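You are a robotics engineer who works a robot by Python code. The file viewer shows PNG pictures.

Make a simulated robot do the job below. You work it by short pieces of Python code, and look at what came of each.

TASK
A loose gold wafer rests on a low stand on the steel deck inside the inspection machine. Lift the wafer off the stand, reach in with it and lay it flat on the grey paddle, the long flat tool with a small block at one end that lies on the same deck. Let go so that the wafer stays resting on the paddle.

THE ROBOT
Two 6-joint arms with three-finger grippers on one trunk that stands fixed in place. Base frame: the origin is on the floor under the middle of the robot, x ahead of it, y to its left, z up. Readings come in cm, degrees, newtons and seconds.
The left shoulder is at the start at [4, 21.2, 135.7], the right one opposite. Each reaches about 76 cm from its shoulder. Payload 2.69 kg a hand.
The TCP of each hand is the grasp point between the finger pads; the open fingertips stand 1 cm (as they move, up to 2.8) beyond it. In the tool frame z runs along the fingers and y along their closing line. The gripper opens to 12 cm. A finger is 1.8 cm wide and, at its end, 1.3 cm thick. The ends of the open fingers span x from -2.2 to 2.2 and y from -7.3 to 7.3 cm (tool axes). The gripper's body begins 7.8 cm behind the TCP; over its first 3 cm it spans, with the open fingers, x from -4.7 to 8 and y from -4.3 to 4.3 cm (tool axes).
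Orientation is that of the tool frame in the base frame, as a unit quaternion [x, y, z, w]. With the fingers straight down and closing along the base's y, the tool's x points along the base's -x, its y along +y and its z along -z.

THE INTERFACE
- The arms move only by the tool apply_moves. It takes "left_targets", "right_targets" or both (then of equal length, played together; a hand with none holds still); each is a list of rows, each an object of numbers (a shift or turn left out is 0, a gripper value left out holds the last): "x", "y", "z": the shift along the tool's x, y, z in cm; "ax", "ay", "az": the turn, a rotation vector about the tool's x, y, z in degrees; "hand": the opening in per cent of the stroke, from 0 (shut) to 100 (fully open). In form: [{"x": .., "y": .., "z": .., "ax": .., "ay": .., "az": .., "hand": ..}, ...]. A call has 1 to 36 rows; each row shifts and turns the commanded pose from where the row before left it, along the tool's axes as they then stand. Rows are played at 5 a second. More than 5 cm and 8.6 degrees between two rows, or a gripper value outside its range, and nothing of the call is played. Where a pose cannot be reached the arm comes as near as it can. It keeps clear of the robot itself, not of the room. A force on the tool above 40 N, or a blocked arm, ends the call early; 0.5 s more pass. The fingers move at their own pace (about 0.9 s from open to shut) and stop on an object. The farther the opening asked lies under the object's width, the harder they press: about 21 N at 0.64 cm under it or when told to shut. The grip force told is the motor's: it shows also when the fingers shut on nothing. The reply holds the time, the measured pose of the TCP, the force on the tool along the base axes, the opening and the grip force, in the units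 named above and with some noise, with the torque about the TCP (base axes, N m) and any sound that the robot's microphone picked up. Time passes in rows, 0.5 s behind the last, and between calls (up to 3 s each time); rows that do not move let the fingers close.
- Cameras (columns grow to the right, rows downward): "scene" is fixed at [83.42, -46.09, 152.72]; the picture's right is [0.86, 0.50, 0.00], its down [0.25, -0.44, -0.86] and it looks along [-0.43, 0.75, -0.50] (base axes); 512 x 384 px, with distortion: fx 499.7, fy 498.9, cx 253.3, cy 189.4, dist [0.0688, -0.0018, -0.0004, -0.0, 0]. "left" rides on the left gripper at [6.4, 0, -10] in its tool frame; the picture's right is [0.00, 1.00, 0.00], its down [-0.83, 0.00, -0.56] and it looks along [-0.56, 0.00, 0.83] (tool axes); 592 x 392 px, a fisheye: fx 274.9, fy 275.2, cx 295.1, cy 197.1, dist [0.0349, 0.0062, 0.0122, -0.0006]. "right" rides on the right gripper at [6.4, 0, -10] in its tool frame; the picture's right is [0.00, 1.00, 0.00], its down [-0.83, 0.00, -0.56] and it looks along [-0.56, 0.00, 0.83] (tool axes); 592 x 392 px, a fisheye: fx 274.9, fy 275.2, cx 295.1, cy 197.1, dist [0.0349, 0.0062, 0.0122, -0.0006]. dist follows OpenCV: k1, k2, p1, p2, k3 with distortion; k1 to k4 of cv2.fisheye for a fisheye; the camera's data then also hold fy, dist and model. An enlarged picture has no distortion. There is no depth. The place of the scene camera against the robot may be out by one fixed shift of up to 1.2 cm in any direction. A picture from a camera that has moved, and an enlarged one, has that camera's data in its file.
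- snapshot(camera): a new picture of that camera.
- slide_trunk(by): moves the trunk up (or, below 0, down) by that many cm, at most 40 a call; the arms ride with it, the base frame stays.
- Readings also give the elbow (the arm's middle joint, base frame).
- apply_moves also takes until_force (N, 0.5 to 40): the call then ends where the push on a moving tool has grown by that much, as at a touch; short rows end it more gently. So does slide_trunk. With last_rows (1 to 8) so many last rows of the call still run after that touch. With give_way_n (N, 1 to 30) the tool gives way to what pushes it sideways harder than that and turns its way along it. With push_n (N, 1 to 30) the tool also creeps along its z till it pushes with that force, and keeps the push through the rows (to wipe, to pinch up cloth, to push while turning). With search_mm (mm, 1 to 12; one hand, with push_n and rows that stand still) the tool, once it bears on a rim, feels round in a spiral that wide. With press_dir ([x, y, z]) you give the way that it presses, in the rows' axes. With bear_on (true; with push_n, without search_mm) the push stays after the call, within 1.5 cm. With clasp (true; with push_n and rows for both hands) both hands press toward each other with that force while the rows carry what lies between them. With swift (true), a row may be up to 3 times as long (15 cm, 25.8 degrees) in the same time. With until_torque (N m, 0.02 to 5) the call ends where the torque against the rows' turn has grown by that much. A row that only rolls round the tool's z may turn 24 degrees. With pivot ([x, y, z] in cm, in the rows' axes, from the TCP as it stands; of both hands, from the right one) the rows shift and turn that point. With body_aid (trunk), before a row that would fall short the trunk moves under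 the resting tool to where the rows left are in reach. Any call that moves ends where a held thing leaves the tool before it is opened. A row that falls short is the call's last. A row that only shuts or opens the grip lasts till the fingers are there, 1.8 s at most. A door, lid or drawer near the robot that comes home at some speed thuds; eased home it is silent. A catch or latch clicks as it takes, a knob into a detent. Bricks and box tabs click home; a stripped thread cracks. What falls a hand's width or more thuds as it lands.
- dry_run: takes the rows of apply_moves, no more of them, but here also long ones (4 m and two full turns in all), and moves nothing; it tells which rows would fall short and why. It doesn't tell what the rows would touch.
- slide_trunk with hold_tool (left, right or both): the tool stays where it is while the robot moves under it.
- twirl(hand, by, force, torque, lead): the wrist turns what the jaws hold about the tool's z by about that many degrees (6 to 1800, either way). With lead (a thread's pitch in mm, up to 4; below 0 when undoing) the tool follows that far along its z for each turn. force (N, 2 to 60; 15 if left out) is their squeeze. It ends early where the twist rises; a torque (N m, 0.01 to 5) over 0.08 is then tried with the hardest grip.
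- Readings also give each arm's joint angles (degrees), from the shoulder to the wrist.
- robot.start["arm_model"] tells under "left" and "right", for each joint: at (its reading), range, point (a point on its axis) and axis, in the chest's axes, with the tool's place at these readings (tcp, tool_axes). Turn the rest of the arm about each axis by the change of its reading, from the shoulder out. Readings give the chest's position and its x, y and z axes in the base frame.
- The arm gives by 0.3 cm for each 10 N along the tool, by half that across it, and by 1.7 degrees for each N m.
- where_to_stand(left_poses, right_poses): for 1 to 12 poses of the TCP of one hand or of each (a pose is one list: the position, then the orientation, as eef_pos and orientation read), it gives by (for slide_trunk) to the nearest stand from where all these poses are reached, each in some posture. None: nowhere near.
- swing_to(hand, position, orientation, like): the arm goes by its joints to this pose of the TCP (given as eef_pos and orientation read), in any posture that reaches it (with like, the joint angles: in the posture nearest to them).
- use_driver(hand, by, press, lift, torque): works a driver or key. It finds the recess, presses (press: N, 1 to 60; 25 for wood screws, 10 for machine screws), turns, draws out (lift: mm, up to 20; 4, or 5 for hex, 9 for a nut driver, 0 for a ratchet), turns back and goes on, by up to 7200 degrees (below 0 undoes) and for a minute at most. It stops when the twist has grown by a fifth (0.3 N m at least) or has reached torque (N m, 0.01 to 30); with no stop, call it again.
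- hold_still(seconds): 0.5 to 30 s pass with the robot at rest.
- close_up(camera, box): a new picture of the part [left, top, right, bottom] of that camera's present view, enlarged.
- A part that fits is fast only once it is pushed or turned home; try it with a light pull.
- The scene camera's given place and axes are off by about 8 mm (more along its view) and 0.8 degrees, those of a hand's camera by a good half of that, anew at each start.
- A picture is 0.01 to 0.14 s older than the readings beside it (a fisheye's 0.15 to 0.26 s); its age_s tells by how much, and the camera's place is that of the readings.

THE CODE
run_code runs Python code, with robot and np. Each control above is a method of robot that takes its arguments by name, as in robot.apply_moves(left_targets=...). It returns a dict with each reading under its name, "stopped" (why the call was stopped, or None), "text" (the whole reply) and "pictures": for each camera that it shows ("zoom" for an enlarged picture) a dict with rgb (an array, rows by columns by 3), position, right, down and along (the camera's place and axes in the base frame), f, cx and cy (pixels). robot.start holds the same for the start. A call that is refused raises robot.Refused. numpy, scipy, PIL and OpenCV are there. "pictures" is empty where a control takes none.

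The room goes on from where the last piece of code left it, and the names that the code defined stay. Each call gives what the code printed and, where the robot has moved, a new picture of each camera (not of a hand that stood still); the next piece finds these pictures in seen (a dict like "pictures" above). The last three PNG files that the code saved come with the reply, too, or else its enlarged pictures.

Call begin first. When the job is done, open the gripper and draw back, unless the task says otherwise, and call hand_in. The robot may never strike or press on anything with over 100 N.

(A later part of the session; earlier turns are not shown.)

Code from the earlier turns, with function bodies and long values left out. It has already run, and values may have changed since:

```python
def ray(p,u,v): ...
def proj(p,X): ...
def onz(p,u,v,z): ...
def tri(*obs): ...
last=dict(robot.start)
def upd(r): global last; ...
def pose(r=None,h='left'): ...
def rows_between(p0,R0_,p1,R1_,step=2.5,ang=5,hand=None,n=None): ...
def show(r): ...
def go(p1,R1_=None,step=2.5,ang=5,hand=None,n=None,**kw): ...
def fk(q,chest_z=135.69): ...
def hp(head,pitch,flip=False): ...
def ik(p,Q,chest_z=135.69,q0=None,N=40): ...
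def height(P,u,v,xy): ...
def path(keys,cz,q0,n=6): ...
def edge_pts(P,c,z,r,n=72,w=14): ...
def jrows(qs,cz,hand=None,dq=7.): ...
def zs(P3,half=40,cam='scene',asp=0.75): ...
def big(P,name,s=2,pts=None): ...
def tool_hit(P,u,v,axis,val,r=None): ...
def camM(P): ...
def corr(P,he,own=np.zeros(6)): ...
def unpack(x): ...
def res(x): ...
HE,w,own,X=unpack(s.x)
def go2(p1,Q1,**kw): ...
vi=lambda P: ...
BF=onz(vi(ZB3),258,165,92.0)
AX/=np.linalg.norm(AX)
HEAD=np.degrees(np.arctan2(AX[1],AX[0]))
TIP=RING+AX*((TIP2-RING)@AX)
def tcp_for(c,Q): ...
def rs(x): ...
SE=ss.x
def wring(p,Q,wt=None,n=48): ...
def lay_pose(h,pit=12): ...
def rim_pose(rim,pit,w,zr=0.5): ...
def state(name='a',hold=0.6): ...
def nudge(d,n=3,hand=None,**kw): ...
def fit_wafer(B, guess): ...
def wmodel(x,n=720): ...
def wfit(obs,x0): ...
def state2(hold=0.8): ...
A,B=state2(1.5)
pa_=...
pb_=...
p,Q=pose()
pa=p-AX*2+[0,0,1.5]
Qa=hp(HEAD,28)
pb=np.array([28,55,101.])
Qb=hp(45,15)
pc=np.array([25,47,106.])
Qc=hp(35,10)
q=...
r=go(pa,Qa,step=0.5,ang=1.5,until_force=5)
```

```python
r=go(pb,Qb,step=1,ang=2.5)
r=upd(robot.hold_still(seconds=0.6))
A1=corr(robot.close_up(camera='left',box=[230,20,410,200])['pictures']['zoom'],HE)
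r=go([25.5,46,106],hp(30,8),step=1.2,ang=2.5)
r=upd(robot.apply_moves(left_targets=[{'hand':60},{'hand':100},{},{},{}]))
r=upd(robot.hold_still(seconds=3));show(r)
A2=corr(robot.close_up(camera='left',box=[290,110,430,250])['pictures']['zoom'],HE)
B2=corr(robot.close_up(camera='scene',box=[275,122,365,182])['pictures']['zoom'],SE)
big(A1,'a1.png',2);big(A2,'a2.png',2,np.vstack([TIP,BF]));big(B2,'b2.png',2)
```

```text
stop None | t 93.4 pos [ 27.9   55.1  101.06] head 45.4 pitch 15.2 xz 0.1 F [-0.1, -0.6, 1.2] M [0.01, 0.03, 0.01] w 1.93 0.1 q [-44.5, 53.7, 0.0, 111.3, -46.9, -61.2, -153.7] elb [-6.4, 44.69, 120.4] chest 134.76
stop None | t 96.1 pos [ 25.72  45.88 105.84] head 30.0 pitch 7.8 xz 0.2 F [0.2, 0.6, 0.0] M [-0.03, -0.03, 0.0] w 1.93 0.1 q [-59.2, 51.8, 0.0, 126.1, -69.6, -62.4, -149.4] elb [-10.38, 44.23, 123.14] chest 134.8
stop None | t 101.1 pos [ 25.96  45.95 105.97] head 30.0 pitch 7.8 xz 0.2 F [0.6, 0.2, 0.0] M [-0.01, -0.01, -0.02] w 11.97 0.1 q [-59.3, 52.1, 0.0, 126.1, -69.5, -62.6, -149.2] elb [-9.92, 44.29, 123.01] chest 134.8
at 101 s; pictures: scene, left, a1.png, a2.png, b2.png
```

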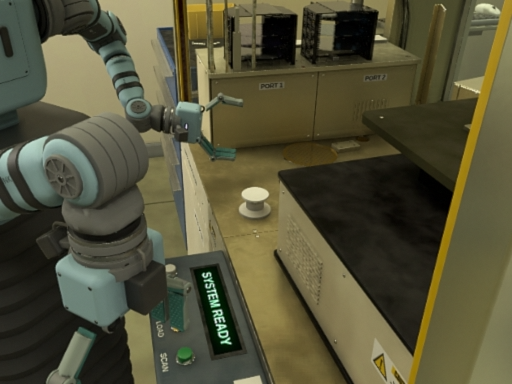

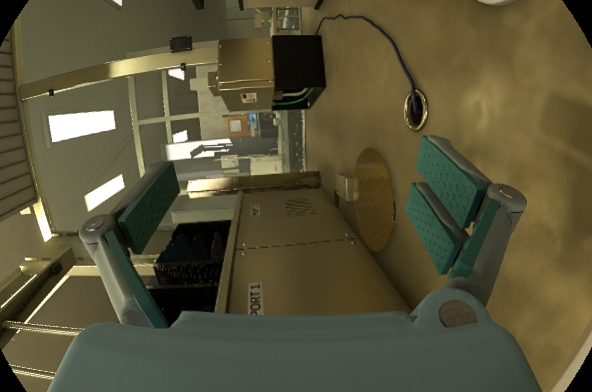

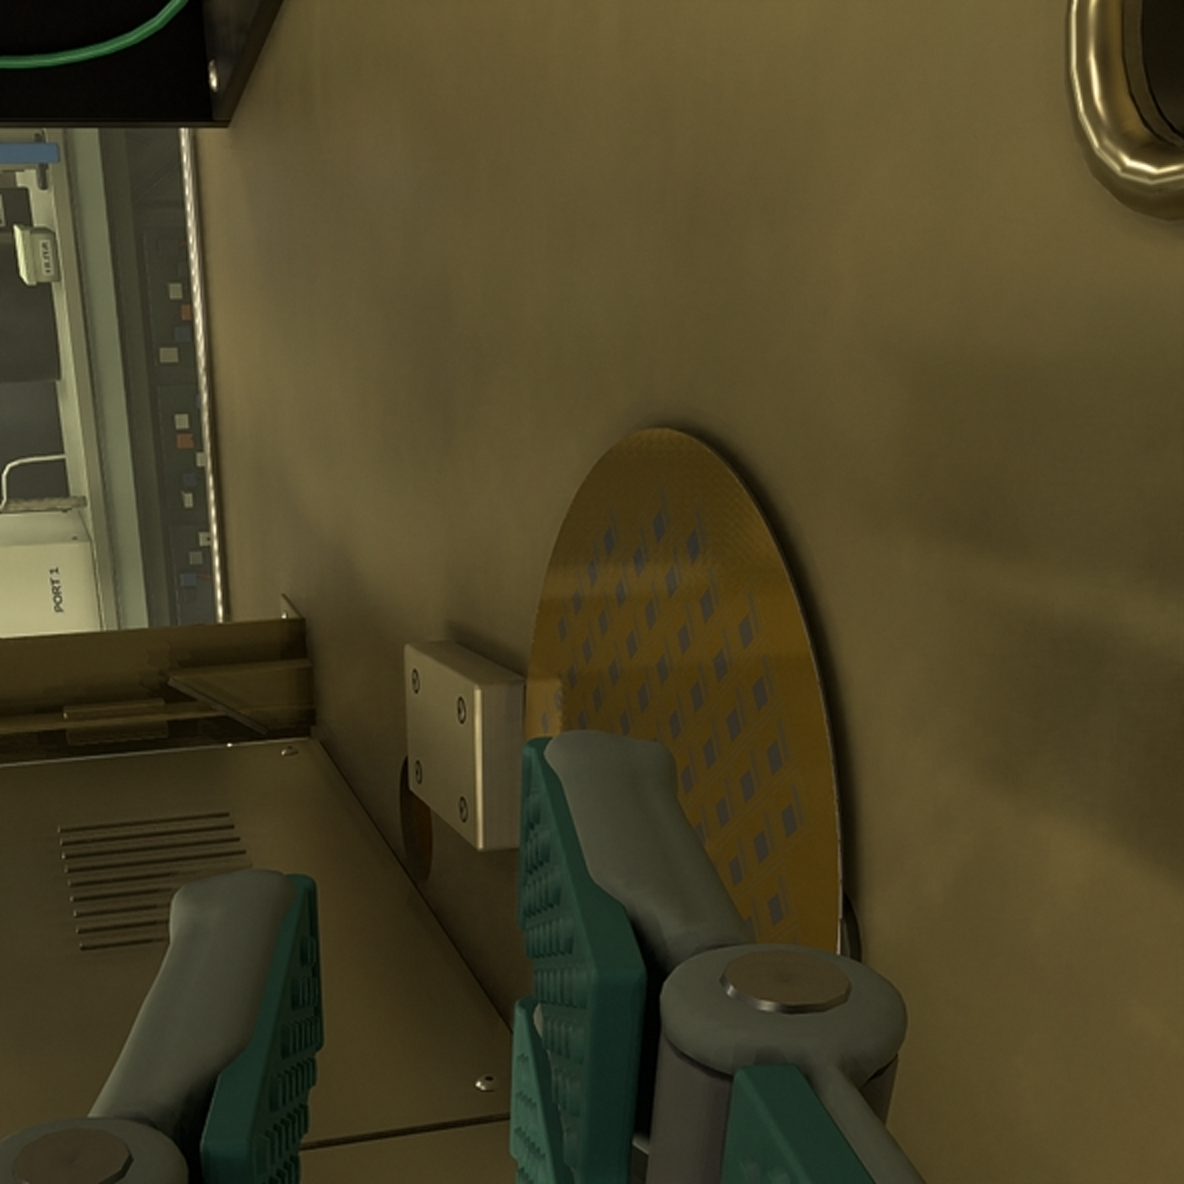

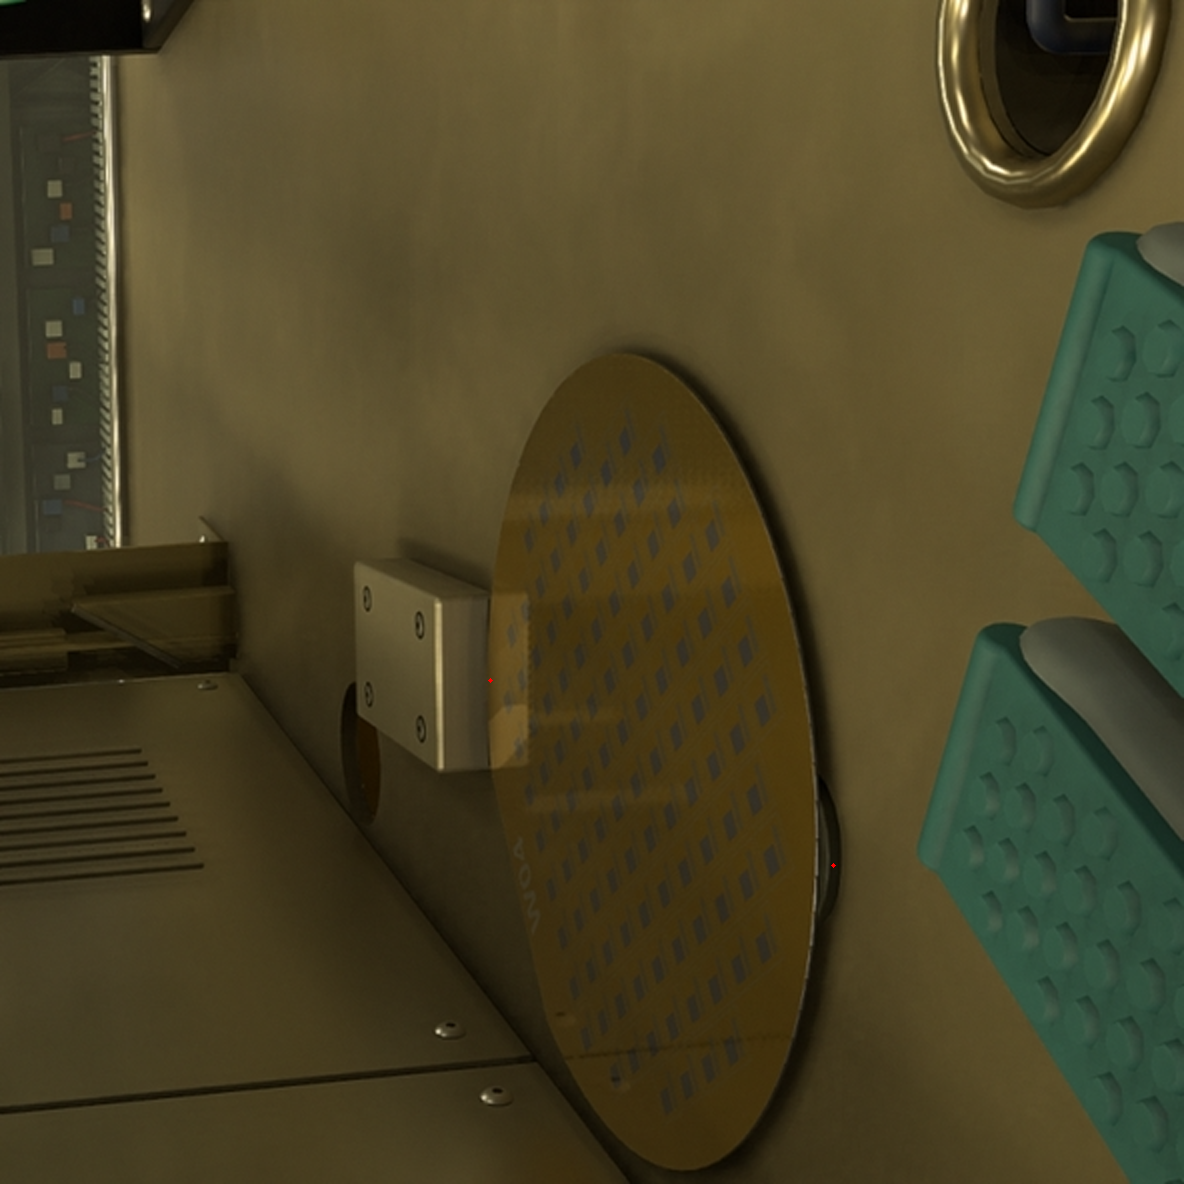

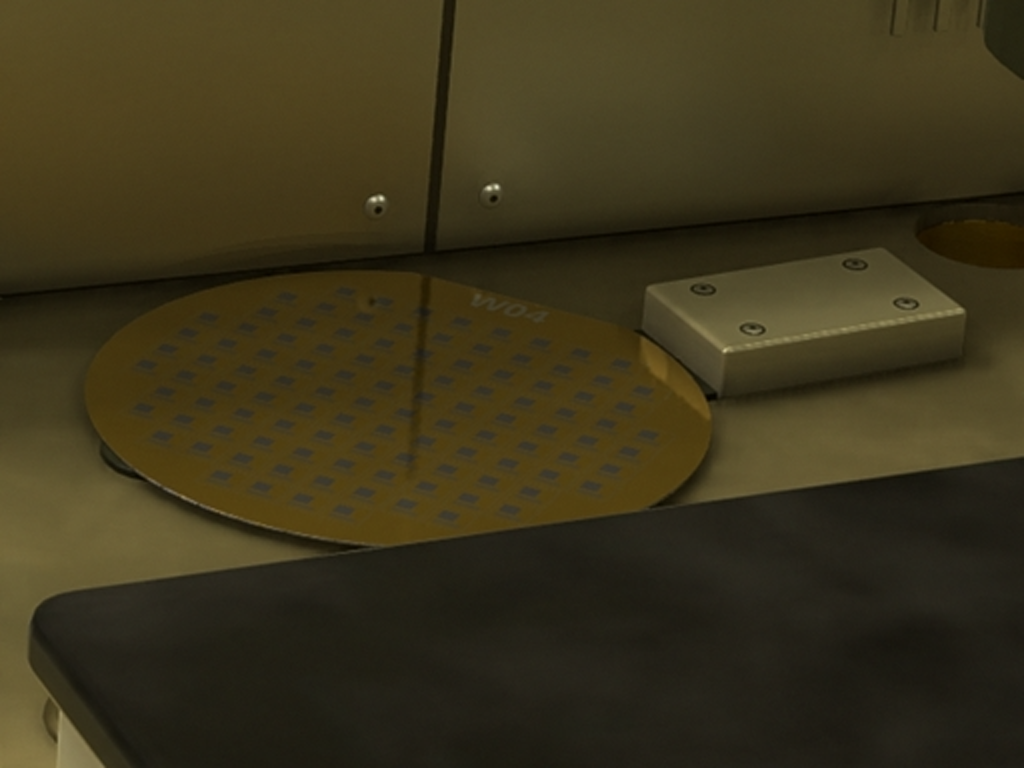

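Request:
hand_in()

```text
Handed in.
```

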